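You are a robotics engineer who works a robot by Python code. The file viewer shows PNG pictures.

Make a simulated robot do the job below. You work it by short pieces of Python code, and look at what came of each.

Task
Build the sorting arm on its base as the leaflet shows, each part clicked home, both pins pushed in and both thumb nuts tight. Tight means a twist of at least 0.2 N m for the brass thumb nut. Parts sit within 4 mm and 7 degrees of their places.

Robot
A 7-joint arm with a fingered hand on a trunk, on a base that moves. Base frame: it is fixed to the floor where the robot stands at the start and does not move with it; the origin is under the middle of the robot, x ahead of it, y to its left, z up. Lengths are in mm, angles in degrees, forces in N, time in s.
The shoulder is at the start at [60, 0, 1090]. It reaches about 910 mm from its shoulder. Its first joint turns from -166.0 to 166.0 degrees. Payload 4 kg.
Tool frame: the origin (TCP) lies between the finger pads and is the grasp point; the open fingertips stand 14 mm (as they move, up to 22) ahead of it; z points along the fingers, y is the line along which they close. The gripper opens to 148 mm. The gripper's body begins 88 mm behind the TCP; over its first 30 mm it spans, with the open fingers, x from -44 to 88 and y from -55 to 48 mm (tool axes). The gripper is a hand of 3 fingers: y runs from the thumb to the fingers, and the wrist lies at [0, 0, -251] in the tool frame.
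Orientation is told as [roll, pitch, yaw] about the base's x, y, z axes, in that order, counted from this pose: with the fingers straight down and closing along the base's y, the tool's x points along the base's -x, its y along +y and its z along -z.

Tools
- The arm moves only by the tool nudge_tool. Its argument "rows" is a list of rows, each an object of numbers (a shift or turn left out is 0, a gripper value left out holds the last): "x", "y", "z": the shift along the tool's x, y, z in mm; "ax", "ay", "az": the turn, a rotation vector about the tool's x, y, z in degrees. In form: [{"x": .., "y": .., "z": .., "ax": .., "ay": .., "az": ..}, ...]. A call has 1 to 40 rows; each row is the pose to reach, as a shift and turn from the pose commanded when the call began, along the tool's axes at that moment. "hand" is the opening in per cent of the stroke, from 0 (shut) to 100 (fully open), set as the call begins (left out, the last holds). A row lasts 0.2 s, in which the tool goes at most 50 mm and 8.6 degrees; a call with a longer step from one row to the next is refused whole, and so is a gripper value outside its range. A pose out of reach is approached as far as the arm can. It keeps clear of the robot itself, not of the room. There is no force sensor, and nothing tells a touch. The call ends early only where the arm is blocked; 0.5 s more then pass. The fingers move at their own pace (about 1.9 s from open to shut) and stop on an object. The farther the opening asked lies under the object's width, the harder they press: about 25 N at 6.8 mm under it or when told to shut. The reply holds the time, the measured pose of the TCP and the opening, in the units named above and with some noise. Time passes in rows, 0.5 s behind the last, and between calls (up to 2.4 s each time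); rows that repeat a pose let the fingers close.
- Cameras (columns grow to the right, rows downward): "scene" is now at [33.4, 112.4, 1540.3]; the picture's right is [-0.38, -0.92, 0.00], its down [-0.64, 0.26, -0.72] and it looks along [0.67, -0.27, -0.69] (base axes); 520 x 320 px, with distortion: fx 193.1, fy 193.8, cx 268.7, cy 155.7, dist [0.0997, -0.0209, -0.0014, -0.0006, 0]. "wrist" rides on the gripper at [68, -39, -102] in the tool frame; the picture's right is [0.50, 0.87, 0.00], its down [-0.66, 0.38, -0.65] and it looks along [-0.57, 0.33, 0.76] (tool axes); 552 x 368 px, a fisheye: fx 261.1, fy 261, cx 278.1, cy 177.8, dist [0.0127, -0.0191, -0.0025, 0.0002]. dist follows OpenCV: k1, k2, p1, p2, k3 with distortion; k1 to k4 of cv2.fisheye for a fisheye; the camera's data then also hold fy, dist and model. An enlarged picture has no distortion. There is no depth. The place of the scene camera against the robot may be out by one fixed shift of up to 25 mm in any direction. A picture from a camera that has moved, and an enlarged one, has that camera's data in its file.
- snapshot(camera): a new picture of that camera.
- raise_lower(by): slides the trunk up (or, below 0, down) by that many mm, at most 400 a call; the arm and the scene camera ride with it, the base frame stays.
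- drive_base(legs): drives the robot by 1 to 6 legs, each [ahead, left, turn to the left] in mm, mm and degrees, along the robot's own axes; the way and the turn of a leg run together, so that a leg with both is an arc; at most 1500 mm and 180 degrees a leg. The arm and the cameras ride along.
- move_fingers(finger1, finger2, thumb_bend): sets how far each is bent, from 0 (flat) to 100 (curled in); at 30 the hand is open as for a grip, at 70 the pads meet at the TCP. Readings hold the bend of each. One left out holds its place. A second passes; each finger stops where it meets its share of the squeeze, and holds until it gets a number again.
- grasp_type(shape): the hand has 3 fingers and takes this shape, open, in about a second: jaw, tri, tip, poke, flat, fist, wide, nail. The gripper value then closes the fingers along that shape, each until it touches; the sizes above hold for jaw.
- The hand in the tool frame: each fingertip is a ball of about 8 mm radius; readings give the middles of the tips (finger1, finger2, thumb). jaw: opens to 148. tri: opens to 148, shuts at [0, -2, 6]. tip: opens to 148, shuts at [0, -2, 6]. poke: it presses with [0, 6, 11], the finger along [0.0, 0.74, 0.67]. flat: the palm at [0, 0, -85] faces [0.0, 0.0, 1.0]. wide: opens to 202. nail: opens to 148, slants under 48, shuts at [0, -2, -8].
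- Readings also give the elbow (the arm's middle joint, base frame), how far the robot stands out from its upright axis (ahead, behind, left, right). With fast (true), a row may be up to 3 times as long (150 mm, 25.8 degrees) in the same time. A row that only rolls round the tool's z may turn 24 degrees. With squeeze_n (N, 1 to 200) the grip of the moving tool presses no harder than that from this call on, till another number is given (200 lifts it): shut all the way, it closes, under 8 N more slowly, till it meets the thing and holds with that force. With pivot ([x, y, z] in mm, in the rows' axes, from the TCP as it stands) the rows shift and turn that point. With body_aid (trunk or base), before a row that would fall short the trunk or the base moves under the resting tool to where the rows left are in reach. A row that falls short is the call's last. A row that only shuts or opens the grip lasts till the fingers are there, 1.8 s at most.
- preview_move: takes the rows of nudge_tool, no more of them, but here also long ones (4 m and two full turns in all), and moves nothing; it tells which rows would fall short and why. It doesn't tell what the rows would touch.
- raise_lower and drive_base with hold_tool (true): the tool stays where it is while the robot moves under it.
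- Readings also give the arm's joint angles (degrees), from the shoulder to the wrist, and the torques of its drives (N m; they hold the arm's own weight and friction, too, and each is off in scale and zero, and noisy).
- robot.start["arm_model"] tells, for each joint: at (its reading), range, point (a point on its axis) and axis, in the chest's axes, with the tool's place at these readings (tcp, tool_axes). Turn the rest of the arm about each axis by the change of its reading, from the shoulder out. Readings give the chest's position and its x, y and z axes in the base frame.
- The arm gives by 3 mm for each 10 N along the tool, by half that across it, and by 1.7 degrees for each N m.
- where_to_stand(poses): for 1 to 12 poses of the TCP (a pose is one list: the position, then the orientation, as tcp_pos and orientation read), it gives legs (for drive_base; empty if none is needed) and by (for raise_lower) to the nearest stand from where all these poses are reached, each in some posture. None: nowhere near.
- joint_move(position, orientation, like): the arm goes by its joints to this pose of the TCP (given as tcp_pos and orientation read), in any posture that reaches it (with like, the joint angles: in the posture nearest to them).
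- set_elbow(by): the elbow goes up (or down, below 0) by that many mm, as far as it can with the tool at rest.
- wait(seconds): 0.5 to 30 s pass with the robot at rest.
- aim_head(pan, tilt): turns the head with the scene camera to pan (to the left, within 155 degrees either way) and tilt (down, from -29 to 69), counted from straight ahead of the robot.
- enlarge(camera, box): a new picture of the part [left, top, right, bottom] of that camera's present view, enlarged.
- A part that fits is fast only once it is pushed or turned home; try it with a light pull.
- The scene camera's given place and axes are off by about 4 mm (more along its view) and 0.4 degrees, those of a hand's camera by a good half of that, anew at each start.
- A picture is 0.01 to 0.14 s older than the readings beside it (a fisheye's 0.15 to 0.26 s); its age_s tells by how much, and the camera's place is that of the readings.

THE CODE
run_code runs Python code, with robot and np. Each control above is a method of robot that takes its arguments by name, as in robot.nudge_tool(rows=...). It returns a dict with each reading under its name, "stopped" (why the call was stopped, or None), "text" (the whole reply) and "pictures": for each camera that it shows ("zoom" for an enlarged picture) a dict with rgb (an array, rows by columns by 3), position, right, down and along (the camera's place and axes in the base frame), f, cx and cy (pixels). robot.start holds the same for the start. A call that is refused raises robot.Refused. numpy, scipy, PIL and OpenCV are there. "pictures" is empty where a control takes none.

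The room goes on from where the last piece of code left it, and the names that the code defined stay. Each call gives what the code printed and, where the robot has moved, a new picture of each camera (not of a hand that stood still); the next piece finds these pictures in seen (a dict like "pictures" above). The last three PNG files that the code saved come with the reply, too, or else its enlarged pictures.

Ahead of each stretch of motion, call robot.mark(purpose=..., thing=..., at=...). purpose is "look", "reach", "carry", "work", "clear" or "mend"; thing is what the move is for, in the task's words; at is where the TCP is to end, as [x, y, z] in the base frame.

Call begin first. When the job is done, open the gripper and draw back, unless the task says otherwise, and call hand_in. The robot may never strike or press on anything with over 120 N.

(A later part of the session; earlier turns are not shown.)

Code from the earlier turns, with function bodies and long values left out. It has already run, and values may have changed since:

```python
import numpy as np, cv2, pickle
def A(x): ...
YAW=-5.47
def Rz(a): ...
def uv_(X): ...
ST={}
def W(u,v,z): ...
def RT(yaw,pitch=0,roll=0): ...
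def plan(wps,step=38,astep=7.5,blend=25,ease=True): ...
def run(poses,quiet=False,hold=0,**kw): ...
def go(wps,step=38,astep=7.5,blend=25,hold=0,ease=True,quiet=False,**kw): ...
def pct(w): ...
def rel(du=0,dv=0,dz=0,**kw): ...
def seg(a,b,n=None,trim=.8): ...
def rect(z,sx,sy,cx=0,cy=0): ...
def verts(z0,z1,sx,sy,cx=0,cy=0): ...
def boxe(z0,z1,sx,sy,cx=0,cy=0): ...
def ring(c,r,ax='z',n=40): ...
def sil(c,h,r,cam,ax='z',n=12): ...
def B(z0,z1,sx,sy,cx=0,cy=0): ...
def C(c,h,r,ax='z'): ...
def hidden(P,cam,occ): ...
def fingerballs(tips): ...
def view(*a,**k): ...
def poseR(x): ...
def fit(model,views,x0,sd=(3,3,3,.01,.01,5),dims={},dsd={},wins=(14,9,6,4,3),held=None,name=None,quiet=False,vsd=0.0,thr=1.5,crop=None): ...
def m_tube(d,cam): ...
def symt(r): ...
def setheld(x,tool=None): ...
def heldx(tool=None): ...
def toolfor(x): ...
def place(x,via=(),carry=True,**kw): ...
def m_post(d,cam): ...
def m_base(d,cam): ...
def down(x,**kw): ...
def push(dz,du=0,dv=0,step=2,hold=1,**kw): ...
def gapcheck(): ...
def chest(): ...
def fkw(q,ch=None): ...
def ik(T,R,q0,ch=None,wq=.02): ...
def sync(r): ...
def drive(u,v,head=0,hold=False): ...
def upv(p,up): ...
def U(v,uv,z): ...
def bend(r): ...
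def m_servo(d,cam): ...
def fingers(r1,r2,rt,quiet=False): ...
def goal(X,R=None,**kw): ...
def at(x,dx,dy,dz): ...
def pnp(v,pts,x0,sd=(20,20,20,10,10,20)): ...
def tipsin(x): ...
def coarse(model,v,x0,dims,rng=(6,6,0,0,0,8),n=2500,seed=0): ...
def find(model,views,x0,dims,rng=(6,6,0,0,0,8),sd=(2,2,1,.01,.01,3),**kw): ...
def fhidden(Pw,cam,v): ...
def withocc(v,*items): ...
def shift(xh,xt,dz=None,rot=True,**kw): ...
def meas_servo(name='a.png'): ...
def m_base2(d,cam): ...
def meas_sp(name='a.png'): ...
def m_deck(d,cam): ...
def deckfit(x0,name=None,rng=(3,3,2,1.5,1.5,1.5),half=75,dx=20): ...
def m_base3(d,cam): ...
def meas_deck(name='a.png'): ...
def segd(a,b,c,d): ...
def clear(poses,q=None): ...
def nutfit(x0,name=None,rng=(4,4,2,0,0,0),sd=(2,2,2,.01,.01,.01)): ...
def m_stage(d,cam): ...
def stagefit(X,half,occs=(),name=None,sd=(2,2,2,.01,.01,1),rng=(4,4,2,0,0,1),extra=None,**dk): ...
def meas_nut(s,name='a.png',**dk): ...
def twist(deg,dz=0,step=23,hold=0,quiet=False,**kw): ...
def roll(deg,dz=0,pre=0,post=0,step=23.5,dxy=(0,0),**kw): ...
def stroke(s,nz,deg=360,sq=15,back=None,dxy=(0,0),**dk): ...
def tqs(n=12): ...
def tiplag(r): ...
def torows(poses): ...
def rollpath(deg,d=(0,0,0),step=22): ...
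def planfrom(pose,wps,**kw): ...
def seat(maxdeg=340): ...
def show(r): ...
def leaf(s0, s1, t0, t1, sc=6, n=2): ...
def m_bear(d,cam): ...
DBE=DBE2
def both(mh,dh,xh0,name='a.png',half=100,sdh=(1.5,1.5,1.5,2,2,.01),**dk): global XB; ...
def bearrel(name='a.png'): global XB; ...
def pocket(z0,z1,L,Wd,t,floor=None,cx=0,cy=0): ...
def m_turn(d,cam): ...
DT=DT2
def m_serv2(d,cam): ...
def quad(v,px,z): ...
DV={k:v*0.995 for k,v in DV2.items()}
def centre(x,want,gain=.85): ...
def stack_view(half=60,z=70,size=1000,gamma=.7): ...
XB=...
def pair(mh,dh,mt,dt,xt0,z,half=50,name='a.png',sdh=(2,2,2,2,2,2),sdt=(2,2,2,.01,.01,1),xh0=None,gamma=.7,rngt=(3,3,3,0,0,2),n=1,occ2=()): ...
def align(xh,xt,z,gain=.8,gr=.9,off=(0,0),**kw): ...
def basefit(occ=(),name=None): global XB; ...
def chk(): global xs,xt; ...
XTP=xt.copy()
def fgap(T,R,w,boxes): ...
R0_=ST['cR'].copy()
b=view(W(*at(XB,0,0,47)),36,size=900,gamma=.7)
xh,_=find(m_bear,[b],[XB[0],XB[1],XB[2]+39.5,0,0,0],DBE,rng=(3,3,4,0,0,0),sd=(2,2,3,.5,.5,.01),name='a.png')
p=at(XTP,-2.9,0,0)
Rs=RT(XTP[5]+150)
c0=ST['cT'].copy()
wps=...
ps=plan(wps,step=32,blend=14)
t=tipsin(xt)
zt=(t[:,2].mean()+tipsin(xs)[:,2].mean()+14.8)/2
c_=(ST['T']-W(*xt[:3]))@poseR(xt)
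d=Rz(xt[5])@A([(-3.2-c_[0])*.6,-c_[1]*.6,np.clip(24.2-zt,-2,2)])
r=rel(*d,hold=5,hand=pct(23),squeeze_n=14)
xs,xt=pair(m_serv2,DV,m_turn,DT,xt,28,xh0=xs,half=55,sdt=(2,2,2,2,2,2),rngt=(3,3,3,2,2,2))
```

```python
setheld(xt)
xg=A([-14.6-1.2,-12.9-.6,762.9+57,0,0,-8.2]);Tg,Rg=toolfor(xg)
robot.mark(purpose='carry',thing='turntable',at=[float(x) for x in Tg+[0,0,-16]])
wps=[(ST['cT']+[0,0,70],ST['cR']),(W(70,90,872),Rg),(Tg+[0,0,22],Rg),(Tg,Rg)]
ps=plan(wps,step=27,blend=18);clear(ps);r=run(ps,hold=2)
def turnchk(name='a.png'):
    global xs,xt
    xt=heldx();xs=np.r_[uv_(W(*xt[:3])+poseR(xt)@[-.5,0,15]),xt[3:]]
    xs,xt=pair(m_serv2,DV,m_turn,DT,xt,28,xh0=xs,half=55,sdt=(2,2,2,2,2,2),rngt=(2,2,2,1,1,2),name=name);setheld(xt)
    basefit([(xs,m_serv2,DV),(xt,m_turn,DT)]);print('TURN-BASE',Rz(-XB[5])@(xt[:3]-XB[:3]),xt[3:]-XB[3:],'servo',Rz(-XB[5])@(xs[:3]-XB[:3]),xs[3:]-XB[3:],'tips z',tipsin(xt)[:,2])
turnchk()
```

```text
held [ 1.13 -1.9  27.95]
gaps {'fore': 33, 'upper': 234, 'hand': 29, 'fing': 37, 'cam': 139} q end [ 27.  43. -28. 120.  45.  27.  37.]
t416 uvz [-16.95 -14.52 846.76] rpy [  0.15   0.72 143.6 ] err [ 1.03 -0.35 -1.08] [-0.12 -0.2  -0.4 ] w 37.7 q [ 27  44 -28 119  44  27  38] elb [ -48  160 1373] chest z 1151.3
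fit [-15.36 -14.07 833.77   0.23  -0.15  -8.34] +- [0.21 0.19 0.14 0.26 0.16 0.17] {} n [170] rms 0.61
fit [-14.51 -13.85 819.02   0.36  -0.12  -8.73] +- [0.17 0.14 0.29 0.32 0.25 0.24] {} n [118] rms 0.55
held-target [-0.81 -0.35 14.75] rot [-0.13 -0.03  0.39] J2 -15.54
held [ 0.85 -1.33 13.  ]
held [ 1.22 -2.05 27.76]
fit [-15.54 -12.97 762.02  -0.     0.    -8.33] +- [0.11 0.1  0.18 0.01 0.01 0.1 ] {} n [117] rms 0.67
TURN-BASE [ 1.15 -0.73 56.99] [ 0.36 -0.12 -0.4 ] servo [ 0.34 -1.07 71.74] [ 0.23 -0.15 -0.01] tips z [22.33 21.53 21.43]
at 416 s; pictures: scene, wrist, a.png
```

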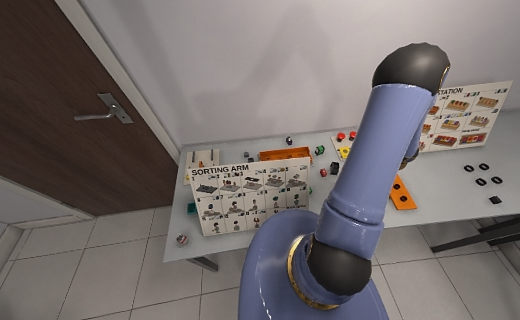

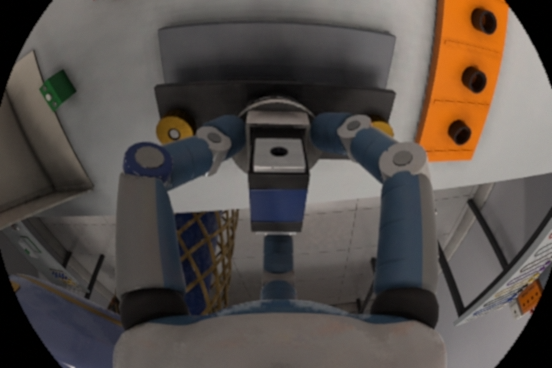

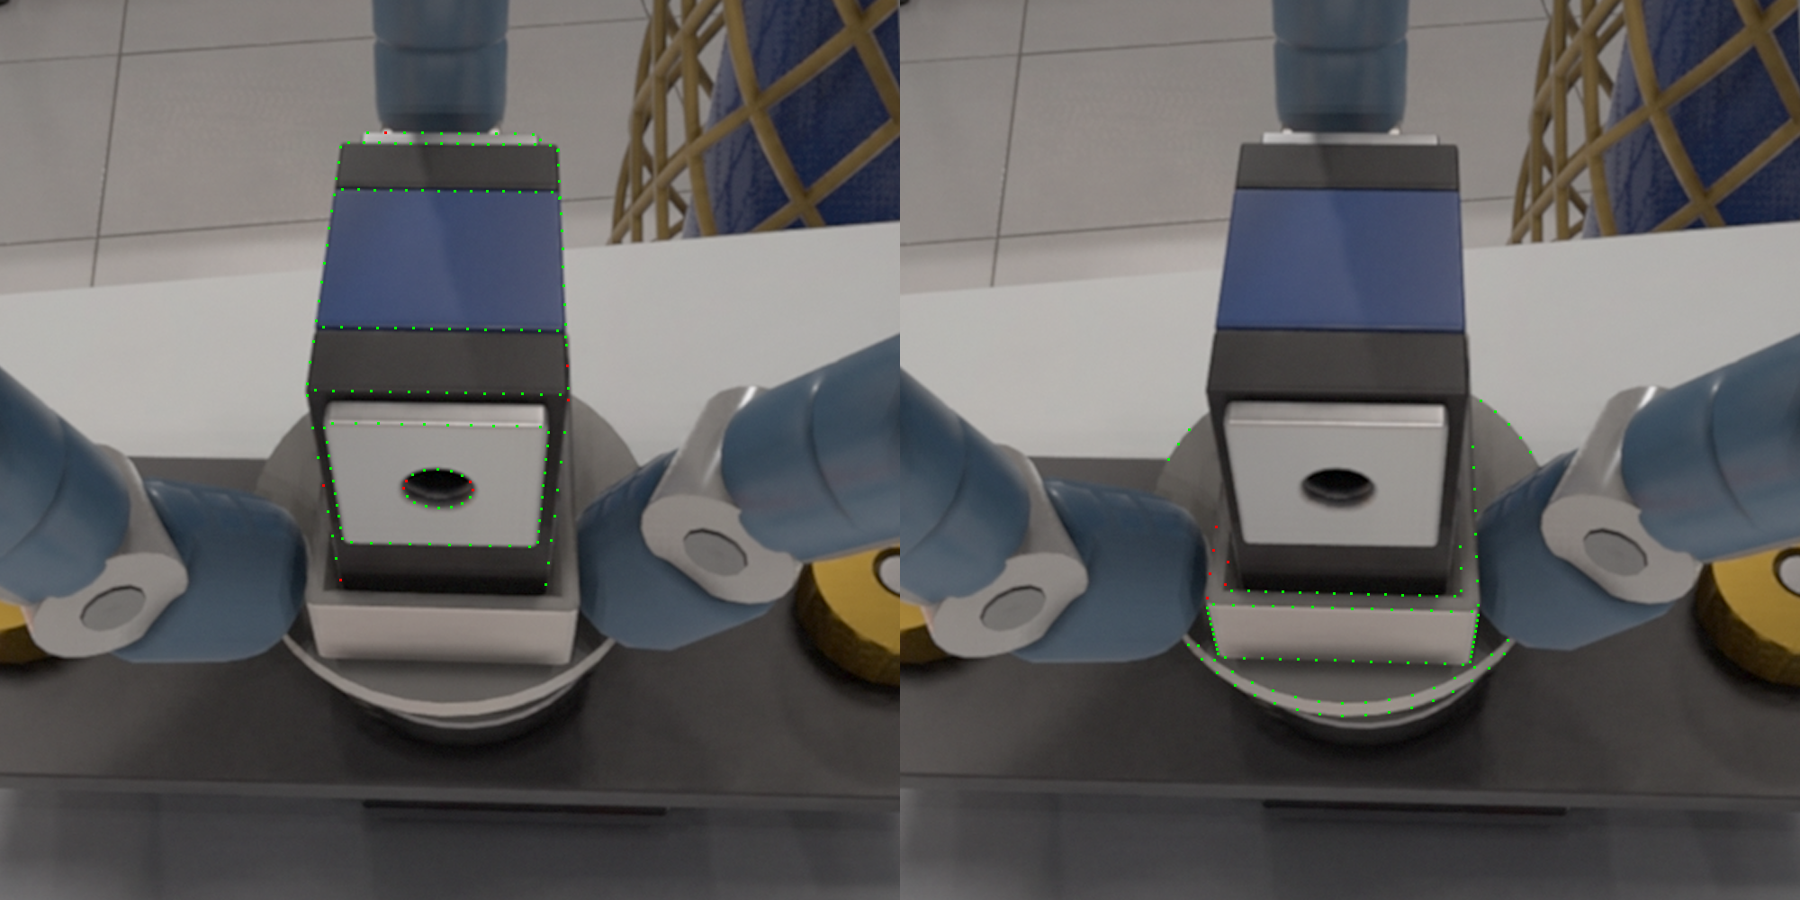

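```python
d=Rz(XB[5])@A([-.4,.4,-9.5])
r=go([(ST['cT']+Rz(YAW)@d,Rz(.3)@ST['cR'])],step=3.5,hold=1);turnchk()
if r['joint torques'][1]<-13.8:
    e=Rz(-XB[5])@(xt[:3]-XB[:3]);d=Rz(XB[5])@A([(.6-e[0])*.5,(-.6-e[1])*.5,-6.5])
    r=rel(*d,step=2.5,hold=1);turnchk()
```

```text
t418 uvz [-16.73 -13.8  837.66] rpy [  0.25   0.61 144.22] err [ 1.58 -0.09 -0.68] [-0.13 -0.05 -0.08] w 37.7 q [ 28  45 -26 119  45  26  36] elb [ -45  152 1371] chest z 1151.3
fit [-15.21 -13.32 824.65   0.31   0.02  -7.73] +- [0.22 0.19 0.14 0.26 0.16 0.17] {} n [170] rms 0.64
fit [-14.32 -13.14 810.     0.36  -0.    -8.08] +- [0.18 0.14 0.29 0.32 0.25 0.24] {} n [119] rms 0.57
held-target [-0.86 -0.3  14.66] rot [-0.05  0.02  0.35] J2 -15.53
held [ 0.81 -1.34 13.01]
held [ 1.28 -2.07 27.67]
fit [-14.47 -13.66 761.36  -0.01   0.    -8.17] +- [0.12 0.1  0.17 0.01 0.01 0.12] {} n [115] rms 0.74
TURN-BASE [ 0.08  0.54 48.64] [ 0.37 -0.01  0.09] servo [-0.78  0.24 63.29] [0.32 0.02 0.44] tips z [22.24 21.46 21.32]
t419 uvz [-15.96 -13.13 833.43] rpy [  0.26   0.81 144.33] err [2.18 1.18 1.59] [-0.26 -0.21  0.02] w 37.6 q [ 29  45 -26 119  46  25  36] elb [ -47  150 1367] chest z 1151.3
fit [-14.49 -13.05 820.4    0.25  -0.11  -7.33] +- [0.21 0.19 0.14 0.26 0.16 0.17] {} n [168] rms 0.59
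fit [-13.52 -12.85 805.82   0.37  -0.13  -7.7 ] +- [0.19 0.14 0.3  0.32 0.26 0.25] {} n [119] rms 0.65
held-target [-0.93 -0.33 14.58] rot [-0.12  0.02  0.37] J2 -13.79
held [ 0.97 -0.98 13.04]
held [ 1.43 -1.78 27.63]
fit [-14.1  -12.46 763.61  -0.01   0.    -8.11] +- [0.11 0.1  0.16 0.01 0.01 0.12] {} n [115] rms 0.73
TURN-BASE [ 0.63 -0.31 42.21] [ 0.37 -0.13  0.41] servo [-0.3  -0.65 56.79] [ 0.25 -0.11  0.77] tips z [22.26 21.52 21.24]
at 419 s; pictures: scene, wrist, a.png
```

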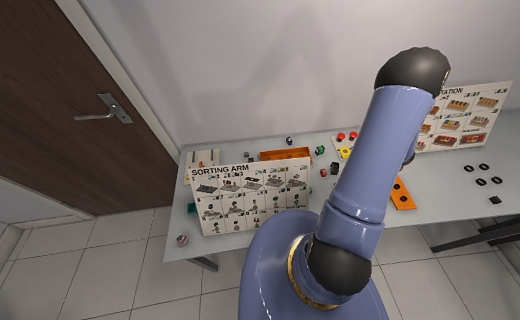

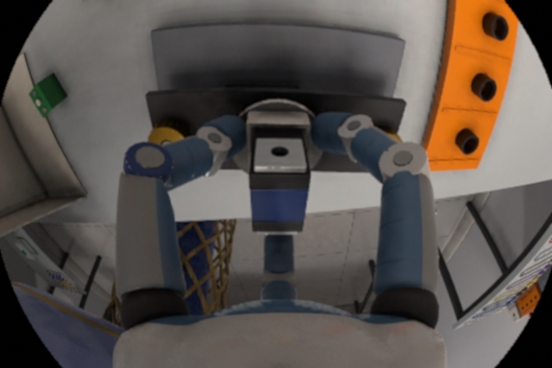

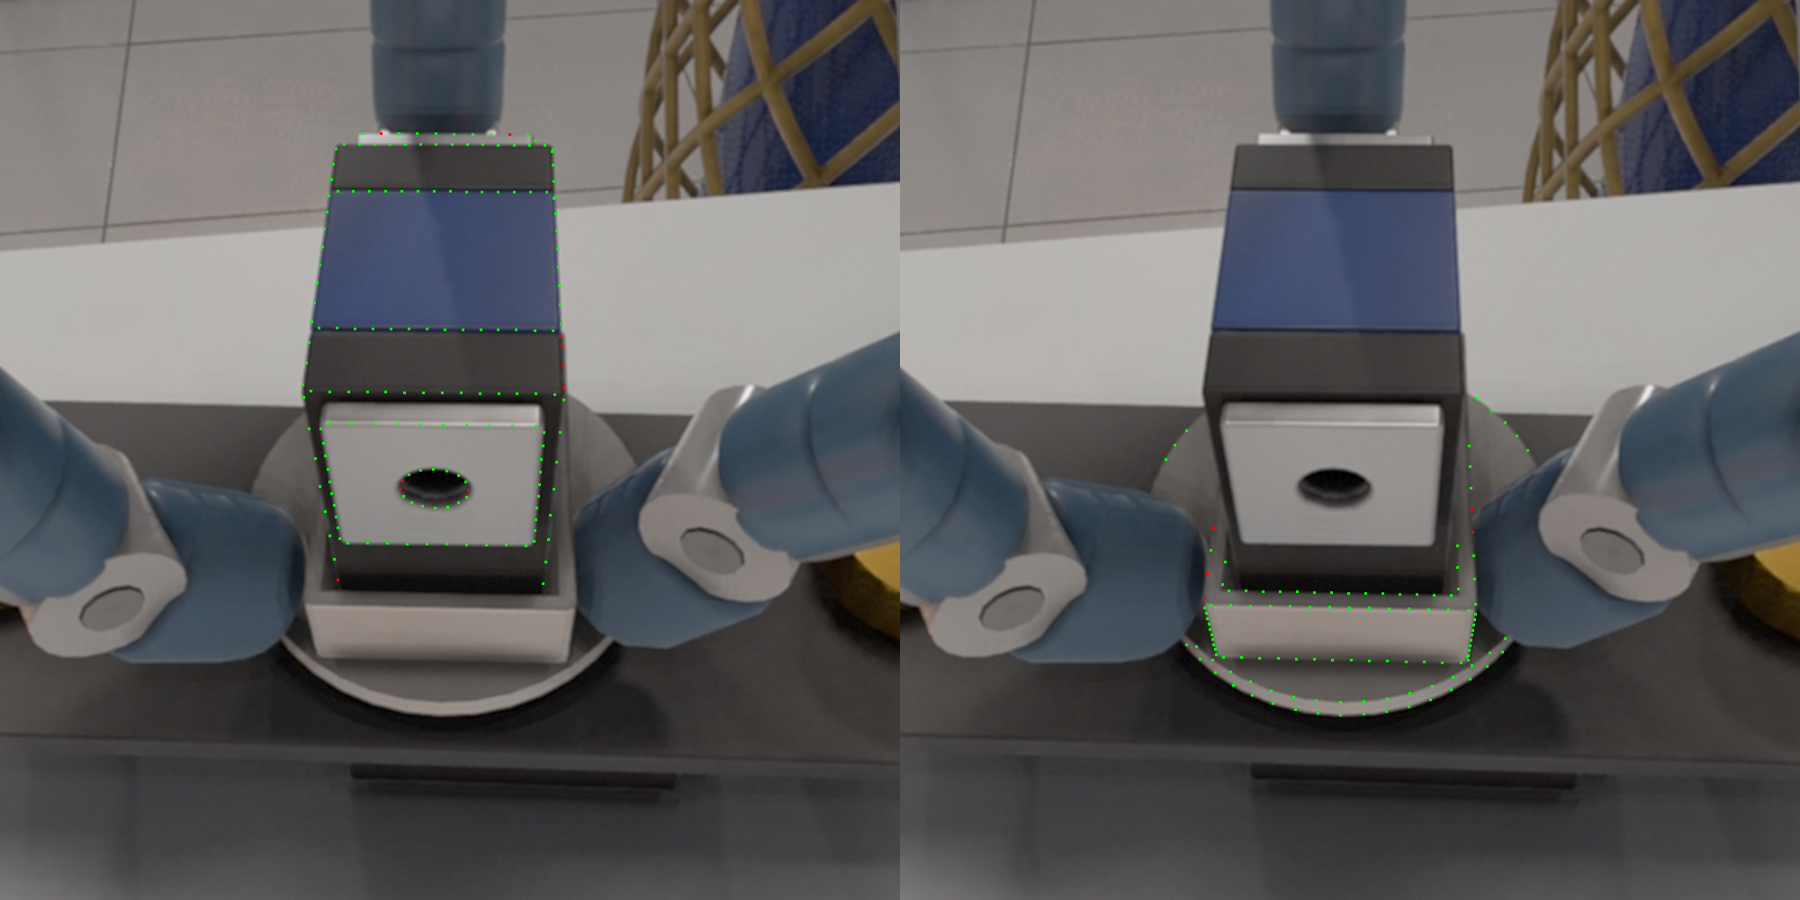

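```python
robot.mark(purpose='work',thing='turntable',at=[float(x) for x in ST['T']+[0,0,-1]])
print(ST['cT'][2])
r=rel(0,0,-6,step=2,ease=False);turnchk()
r=rel(0,0,834.4-ST['cT'][2],step=4.5,hold=1,ease=False);turnchk()
```

```text
831.8414133098507
t420 uvz [-16.68 -13.61 831.75] rpy [  0.32   1.17 144.25] err [1.46 0.7  5.91] [-0.52 -0.47 -0.06] w 37.7 q [ 29  45 -25 119  46  24  35] elb [ -46  147 1365] chest z 1151.6
fit [-14.99 -13.35 818.85  -0.11  -0.19  -7.37] +- [0.21 0.19 0.14 0.25 0.16 0.16] {} n [171] rms 0.58
fit [-14.02 -13.39 804.23  -0.22  -0.21  -7.71] +- [0.18 0.14 0.29 0.33 0.25 0.25] {} n [120] rms 0.62
held-target [-0.97 -0.09 14.62] rot [0.11 0.02 0.34] J2 -6.89
held [ 0.96 -1.27 12.92]
held [ 1.47 -1.89 27.55]
fit [-14.61 -12.65 763.07  -0.01   0.    -8.23] +- [0.11 0.1  0.16 0.01 0.01 0.11] {} n [116] rms 0.72
TURN-BASE [ 0.69 -0.65 41.16] [-0.22 -0.21  0.52] servo [-0.28 -0.75 55.77] [-0.11 -0.19  0.86] tips z [22.07 21.45 21.32]
t420 uvz [-16.92 -13.59 831.9 ] rpy [  0.41   0.84 144.13] err [ 1.22  0.72 -2.5 ] [-0.4  -0.14 -0.17] w 37.4 q [ 28  45 -26 119  46  25  36] elb [ -46  150 1364] chest z 1150.7
fit [-15.25 -13.3  818.88  -0.05   0.21  -7.4 ] +- [0.22 0.18 0.14 0.24 0.16 0.16] {} n [171] rms 0.58
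fit [-14.32 -13.29 804.32  -0.11   0.21  -7.71] +- [0.18 0.13 0.29 0.32 0.24 0.24] {} n [121] rms 0.62
held-target [-0.91 -0.13 14.57] rot [ 0.07 -0.01  0.32] J2 -15.77
held [ 0.99 -1.31 13.03]
held [ 1.52 -1.96 27.6 ]
fit [-14.94 -12.54 763.04  -0.01   0.    -8.28] +- [0.12 0.1  0.16 0.01 0.01 0.12] {} n [119] rms 0.76
TURN-BASE [ 0.72 -0.65 41.28] [-0.11  0.21  0.57] servo [-0.19 -0.79 55.84] [-0.04  0.2   0.89] tips z [22.12 21.45 21.4 ]
at 420 s; pictures: scene, wrist, a.png
```

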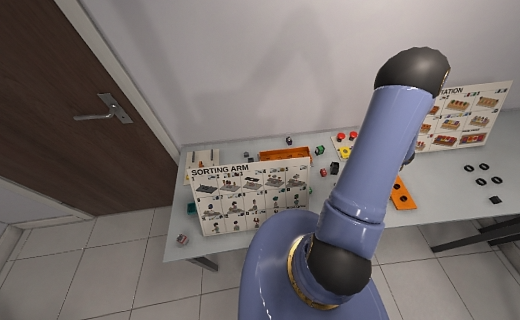

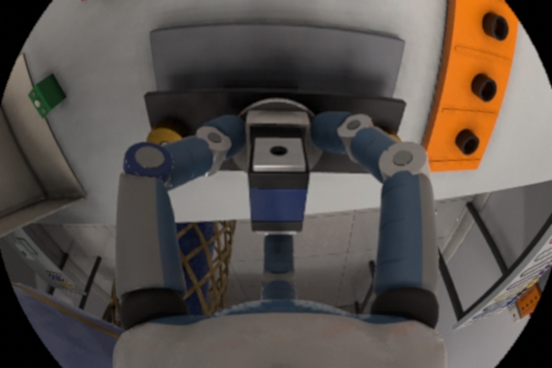

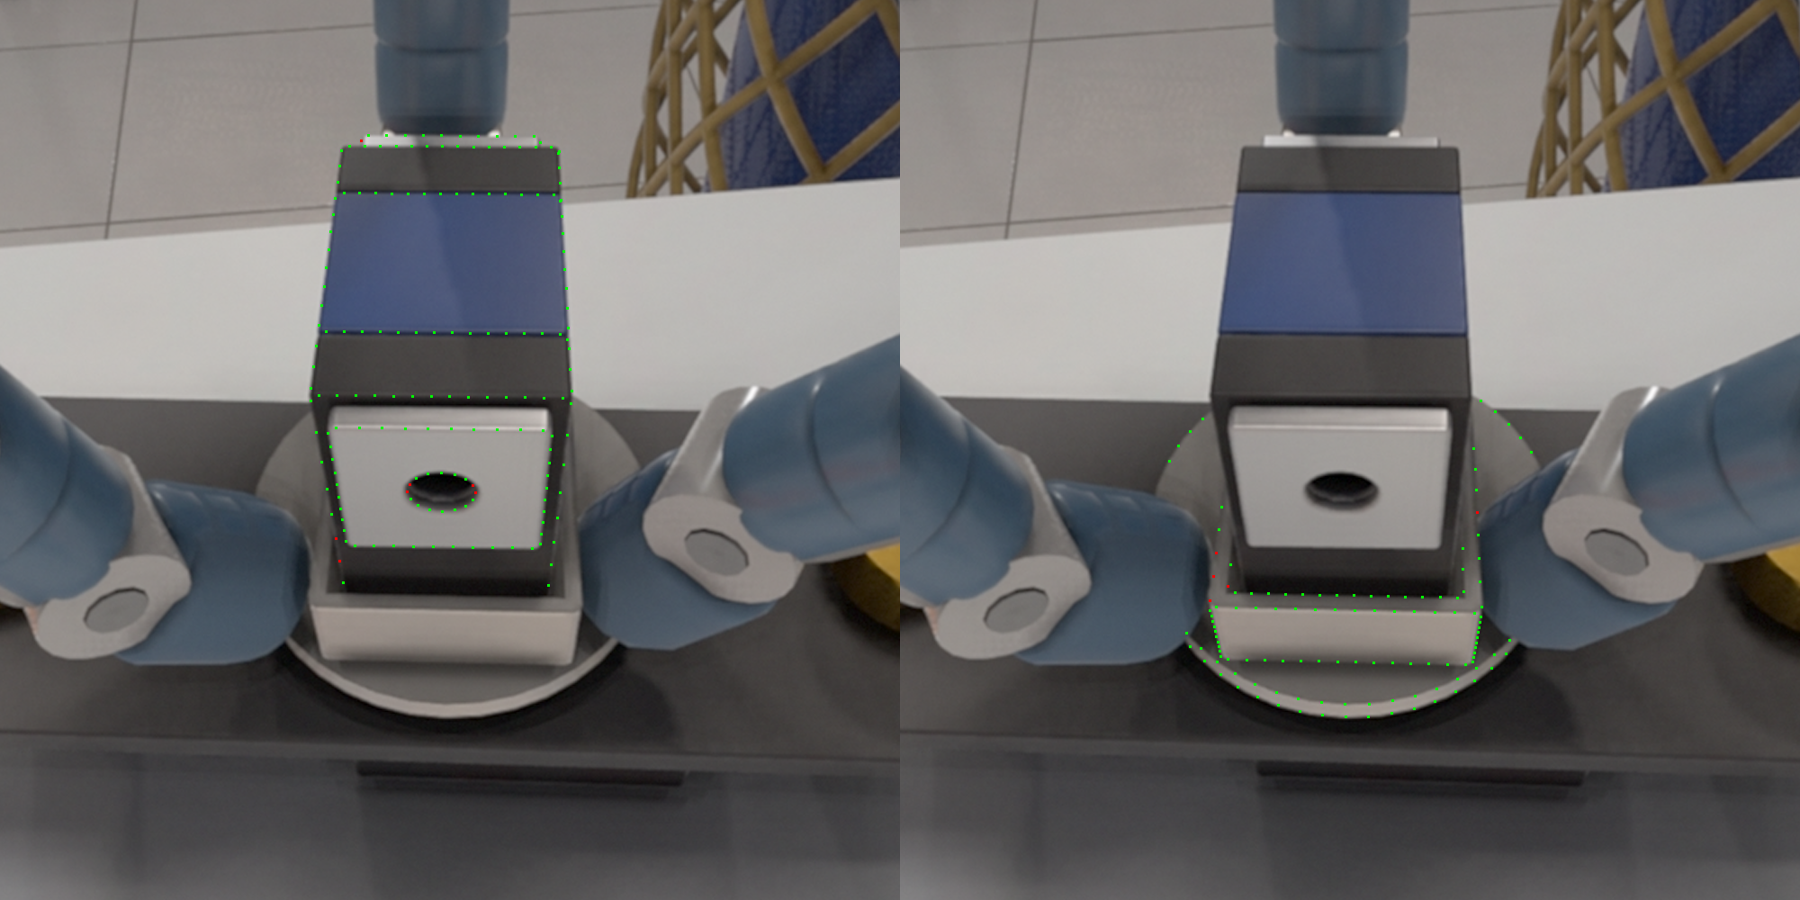

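```python
r=rel(0,0,1.6,step=2,hold=1,ease=False);turnchk()
```

```text
t421 uvz [-16.59 -13.2  832.32] rpy [  0.42   0.74 144.16] err [ 1.55  1.12 -3.68] [-0.35 -0.06 -0.15] w 36.8 q [ 28  45 -26 119  46  25  36] elb [ -44  151 1364] chest z 1150.9
fit [-15.08 -13.06 819.16   0.04   0.13  -7.42] +- [0.21 0.19 0.14 0.25 0.16 0.16] {} n [171] rms 0.59
fit [-14.17 -13.05 804.58  -0.01   0.13  -7.7 ] +- [0.19 0.14 0.29 0.32 0.25 0.25] {} n [121] rms 0.62
held-target [-0.91 -0.13 14.58] rot [0.05 0.   0.29] J2 -18.2
held [ 0.98 -1.09 13.16]
held [ 1.53 -1.74 27.74]
fit [-14.87 -12.25 763.29  -0.01   0.    -8.27] +- [0.11 0.1  0.15 0.01 0.01 0.11] {} n [118] rms 0.73
TURN-BASE [ 0.81 -0.69 41.3 ] [-0.01  0.12  0.57] servo [-0.1  -0.83 55.87] [0.04 0.12 0.86] tips z [20.97 21.58 21.48]
at 421 s; pictures: scene, wrist, a.png
```

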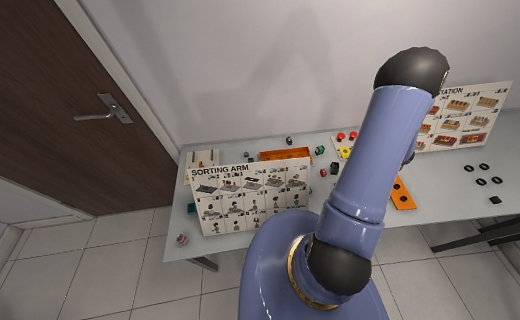

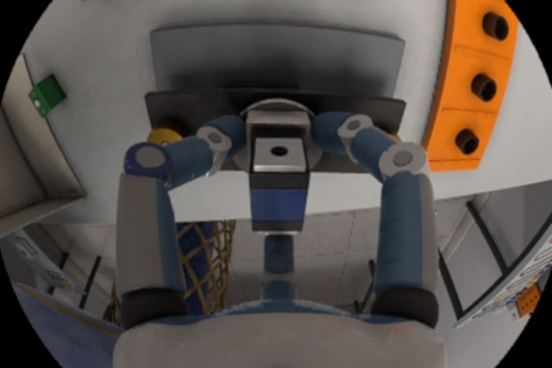

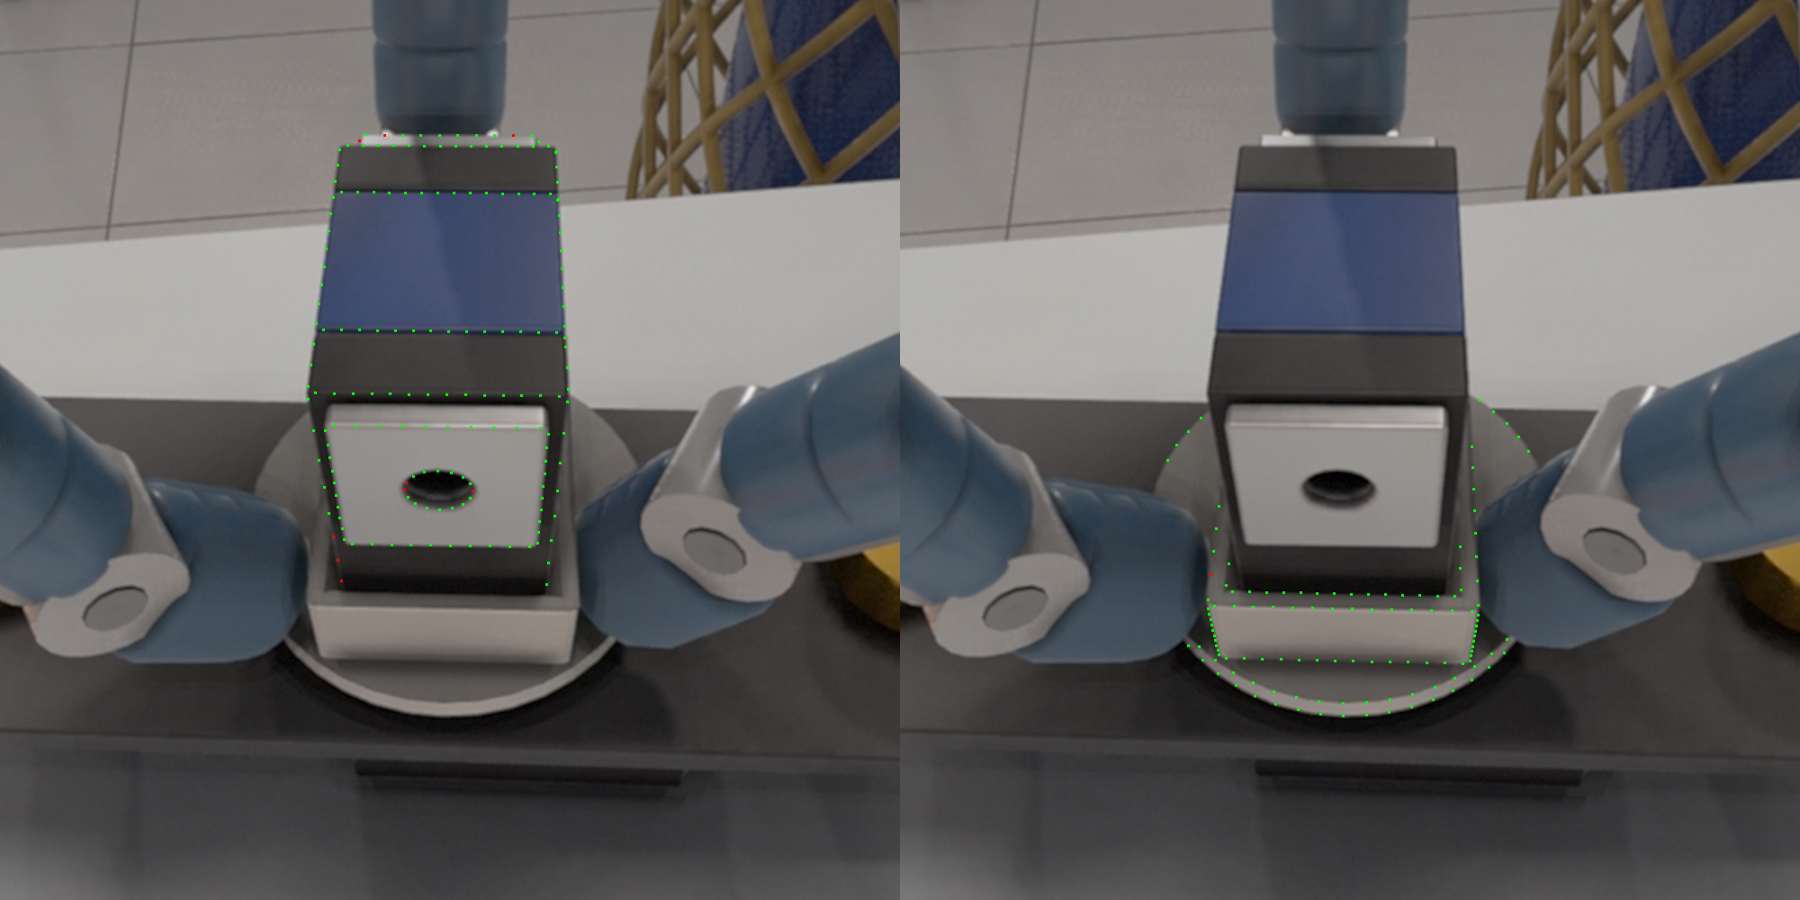

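```python
c0=ST['cT'].copy();R0_=ST['cR'].copy()
r=run([(c0+[0,0,-2.5],R0_)]*3,hand=pct(47),quiet=True);print(tiplag(r))
robot.mark(purpose='reach',thing='blue shoulder servo',at=[float(x) for x in W(*at(xs,-6.4,0,38))])
p=at(xs,-6.4,0,39)
r=goal(p,RT(xs[5]+150),step=14,hold=1)
xs,xt=pair(m_serv2,DV,m_turn,DT,xt,34,xh0=xs)
d=centre(xs,(-6.4,0,39),gain=.7)
r=rel(*d,hold=5,hand=pct(15),squeeze_n=15);print(tiplag(r))
xs,xt=pair(m_serv2,DV,m_turn,DT,xt,34,xh0=xs);basefit([(xs,m_serv2,DV),(xt,m_turn,DT)]);print('servo-base',xs[2]-XB[2],tipsin(xs))
```

```text
(array([1., 0., 1.]), array([32. , 32.5, 31.6]))
t423 uvz [-21.4  -12.33 857.59] rpy [ -0.03   0.16 142.56] err [ 1.96  2.36 -0.1 ] [-0.08 -0.14 -0.03] w 48.4 q [ 25  42 -30 120  44  29  38] elb [ -49  168 1381] chest z 1150.3
fit [-14.88 -13.5  819.28  -0.21   0.26  -7.48] +- [0.23 0.19 0.18 0.26 0.2  0.15] {} n [170] rms 0.72
fit [-14.06 -13.33 805.02  -0.01   0.13  -7.92] +- [0.12 0.06 0.33 0.01 0.01 0.22] {} n [135] rms 0.76
held-target [-0.79 -0.28 14.26] rot [-0.2   0.14  0.44] J2 -14.17
held [ 5.77 -3.02 38.33]
tcp in part [-6.77  0.14 38.28]
t425 uvz [-21.32 -13.03 858.  ] rpy [  0.06   0.12 142.66] err [ 1.8   1.79 -0.4 ] [-0.12 -0.06  0.08] w 28.7 q [ 25  42 -31 120  44  30  39] elb [ -49  164 1381] chest z 1150.3
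(array([1., 3., 0.]), array([19.7, 18.7, 19.5]))
fit [-14.25 -13.23 819.72   1.28  -0.42  -7.92] +- [0.23 0.21 0.18 0.3  0.2  0.17] {} n [169] rms 0.77
fit [-14.07 -13.37 804.83  -0.01   0.13  -7.72] +- [0.14 0.06 0.37 0.01 0.01 0.23] {} n [133] rms 0.75
held-target [-0.2   0.12 14.89] rot [ 1.29 -0.54 -0.2 ] J2 -14.71
held [ 5.66 -4.18 38.29]
fit [-14.98 -12.54 762.95  -0.01   0.    -8.38] +- [0.1  0.1  0.19 0.01 0.01 0.1 ] {} n [122] rms 0.71
servo-base 56.76781411538502 [[  2.74 -17.14  34.33]
 [-25.6    0.8   34.05]
 [  2.78  16.92  33.17]]
at 425 s; pictures: scene, wrist, a.png
```

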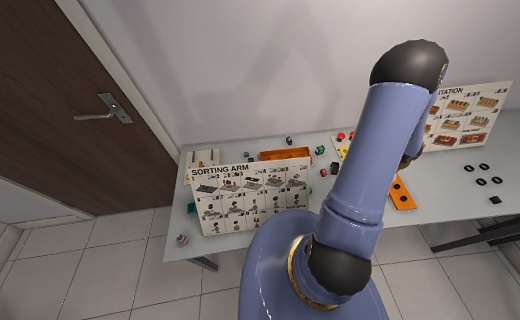

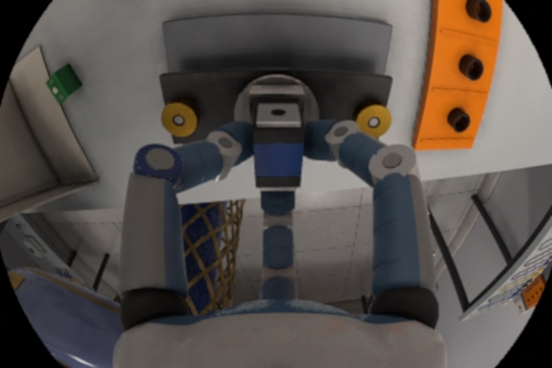

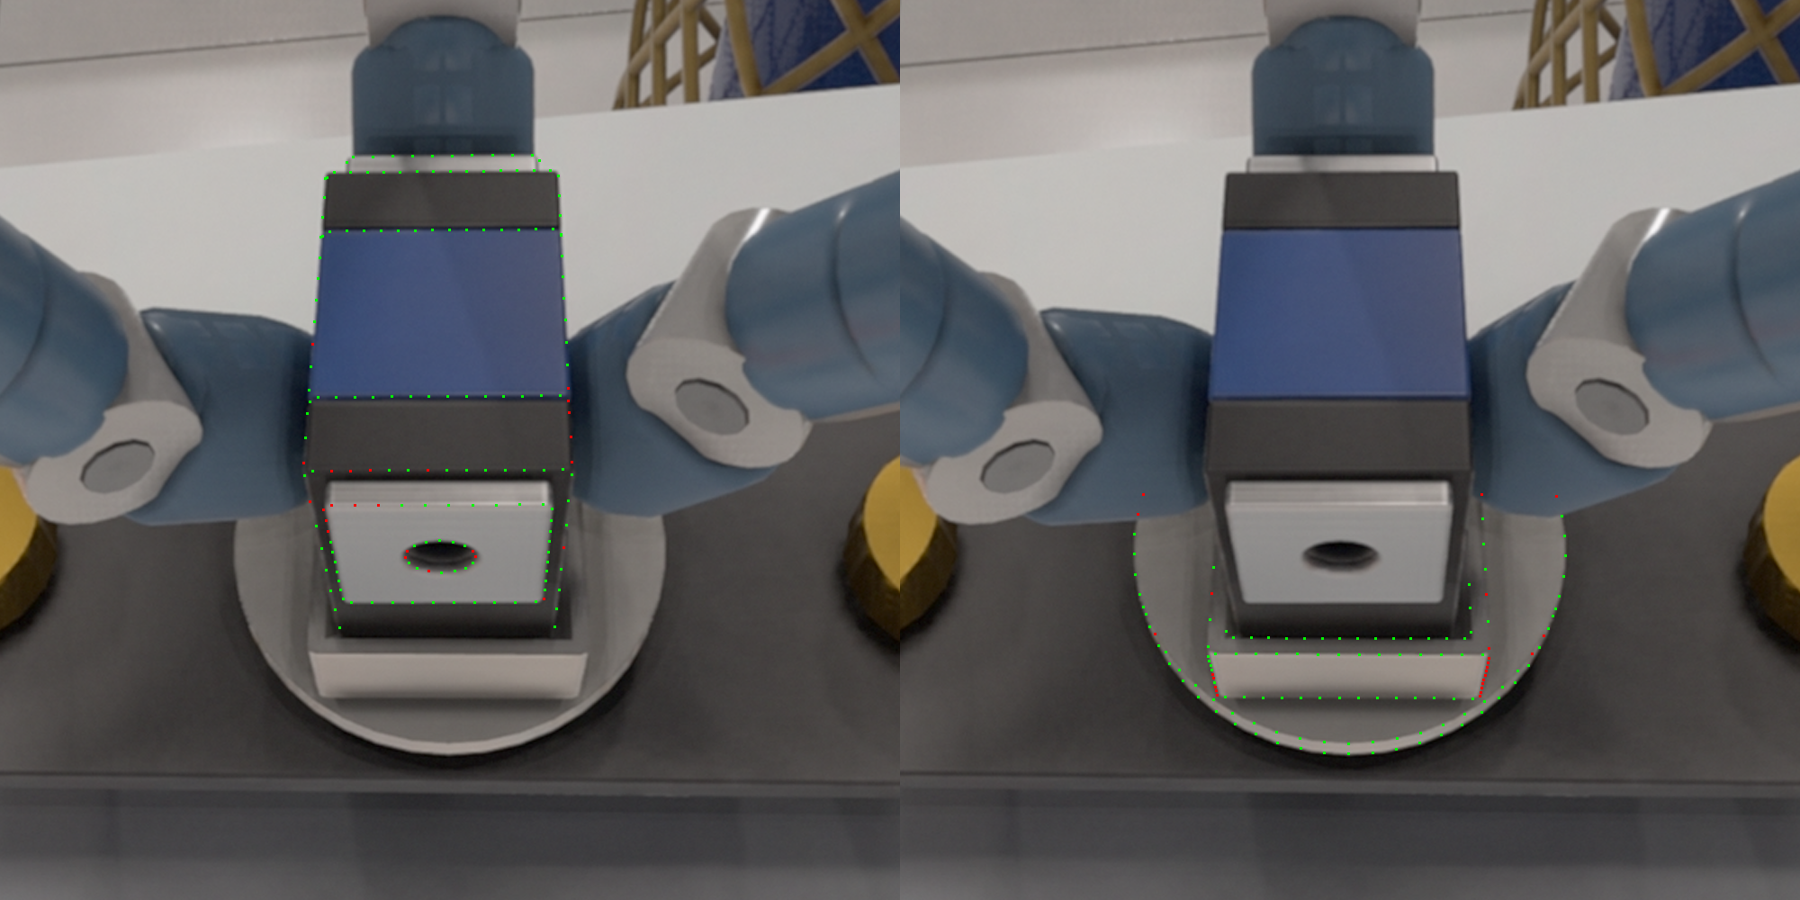

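```python
robot.mark(purpose='work',thing='blue shoulder servo',at=[float(x) for x in ST['T']+[0,0,-2]])
cz0=ST['cT'][2];j0=r['joint torques'][1]
def servchk():
    global xs,xt
    xs,xt=pair(m_serv2,DV,m_turn,DT,xt,34,xh0=xs);basefit([(xs,m_serv2,DV),(xt,m_turn,DT)]);print('   servo-base',round(xs[2]-XB[2],2),xs[3:]-XB[3:],'J2',ST['r']['joint torques'][1],tipsin(xs)[:,2])
r=rel(0,0,-9.5,step=2.5,ease=False);servchk()
r=rel(0,0,cz0+0.8-ST['cT'][2],step=5.2,hold=1,ease=False);servchk()
```

```text
t426 uvz [-21.71 -13.85 853.79] rpy [  0.02   0.19 142.7 ] err [1.41 0.97 4.88] [-0.13 -0.14  0.11] w 30.5 q [ 26  43 -30 119  45  29  38] elb [ -48  164 1377] chest z 1151.8
fit [-14.12 -13.78 816.67   0.8   -0.51  -7.97] +- [0.22 0.23 0.18 0.32 0.19 0.18] {} n [171] rms 0.77
fit [-13.58 -14.27 803.87  -0.01   0.12  -7.71] +- [0.13 0.06 0.36 0.01 0.01 0.23] {} n [130] rms 0.78
held-target [-0.6   0.41 12.8 ] rot [ 0.81 -0.64 -0.26] J2 -10.07
held [ 5.88 -4.67 37.13]
fit [-14.33 -13.44 761.9   -0.01   0.    -8.17] +- [0.11 0.1  0.19 0.01 0.01 0.11] {} n [120] rms 0.73
   servo-base 54.77 [ 0.8  -0.52  0.2 ] J2 -10.07 [33.51 33.85 32.84]
t427 uvz [-20.65 -12.38 856.21] rpy [  0.15  -0.01 142.63] err [ 2.47  2.44 -2.99] [-0.11  0.1   0.05] w 29.3 q [ 25  42 -30 120  44  29  38] elb [ -51  165 1378] chest z 1150.5
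fit [-13.17 -12.39 818.32   0.78  -0.13  -8.06] +- [0.22 0.23 0.18 0.31 0.18 0.17] {} n [170] rms 0.75
fit [-12.64 -12.91 805.32  -0.01   0.12  -7.74] +- [0.13 0.06 0.34 0.01 0.01 0.22] {} n [134] rms 0.74
held-target [-0.6   0.45 13.  ] rot [ 0.79 -0.26 -0.32] J2 -17.91
held [ 5.95 -4.63 37.88]
fit [-13.61 -12.01 763.43  -0.01   0.    -8.38] +- [0.1  0.1  0.18 0.01 0.01 0.1 ] {} n [118] rms 0.71
   servo-base 54.89 [ 0.79 -0.14  0.32] J2 -17.91 [33.46 33.54 32.8 ]
at 427 s; pictures: scene, wrist, a.png
```

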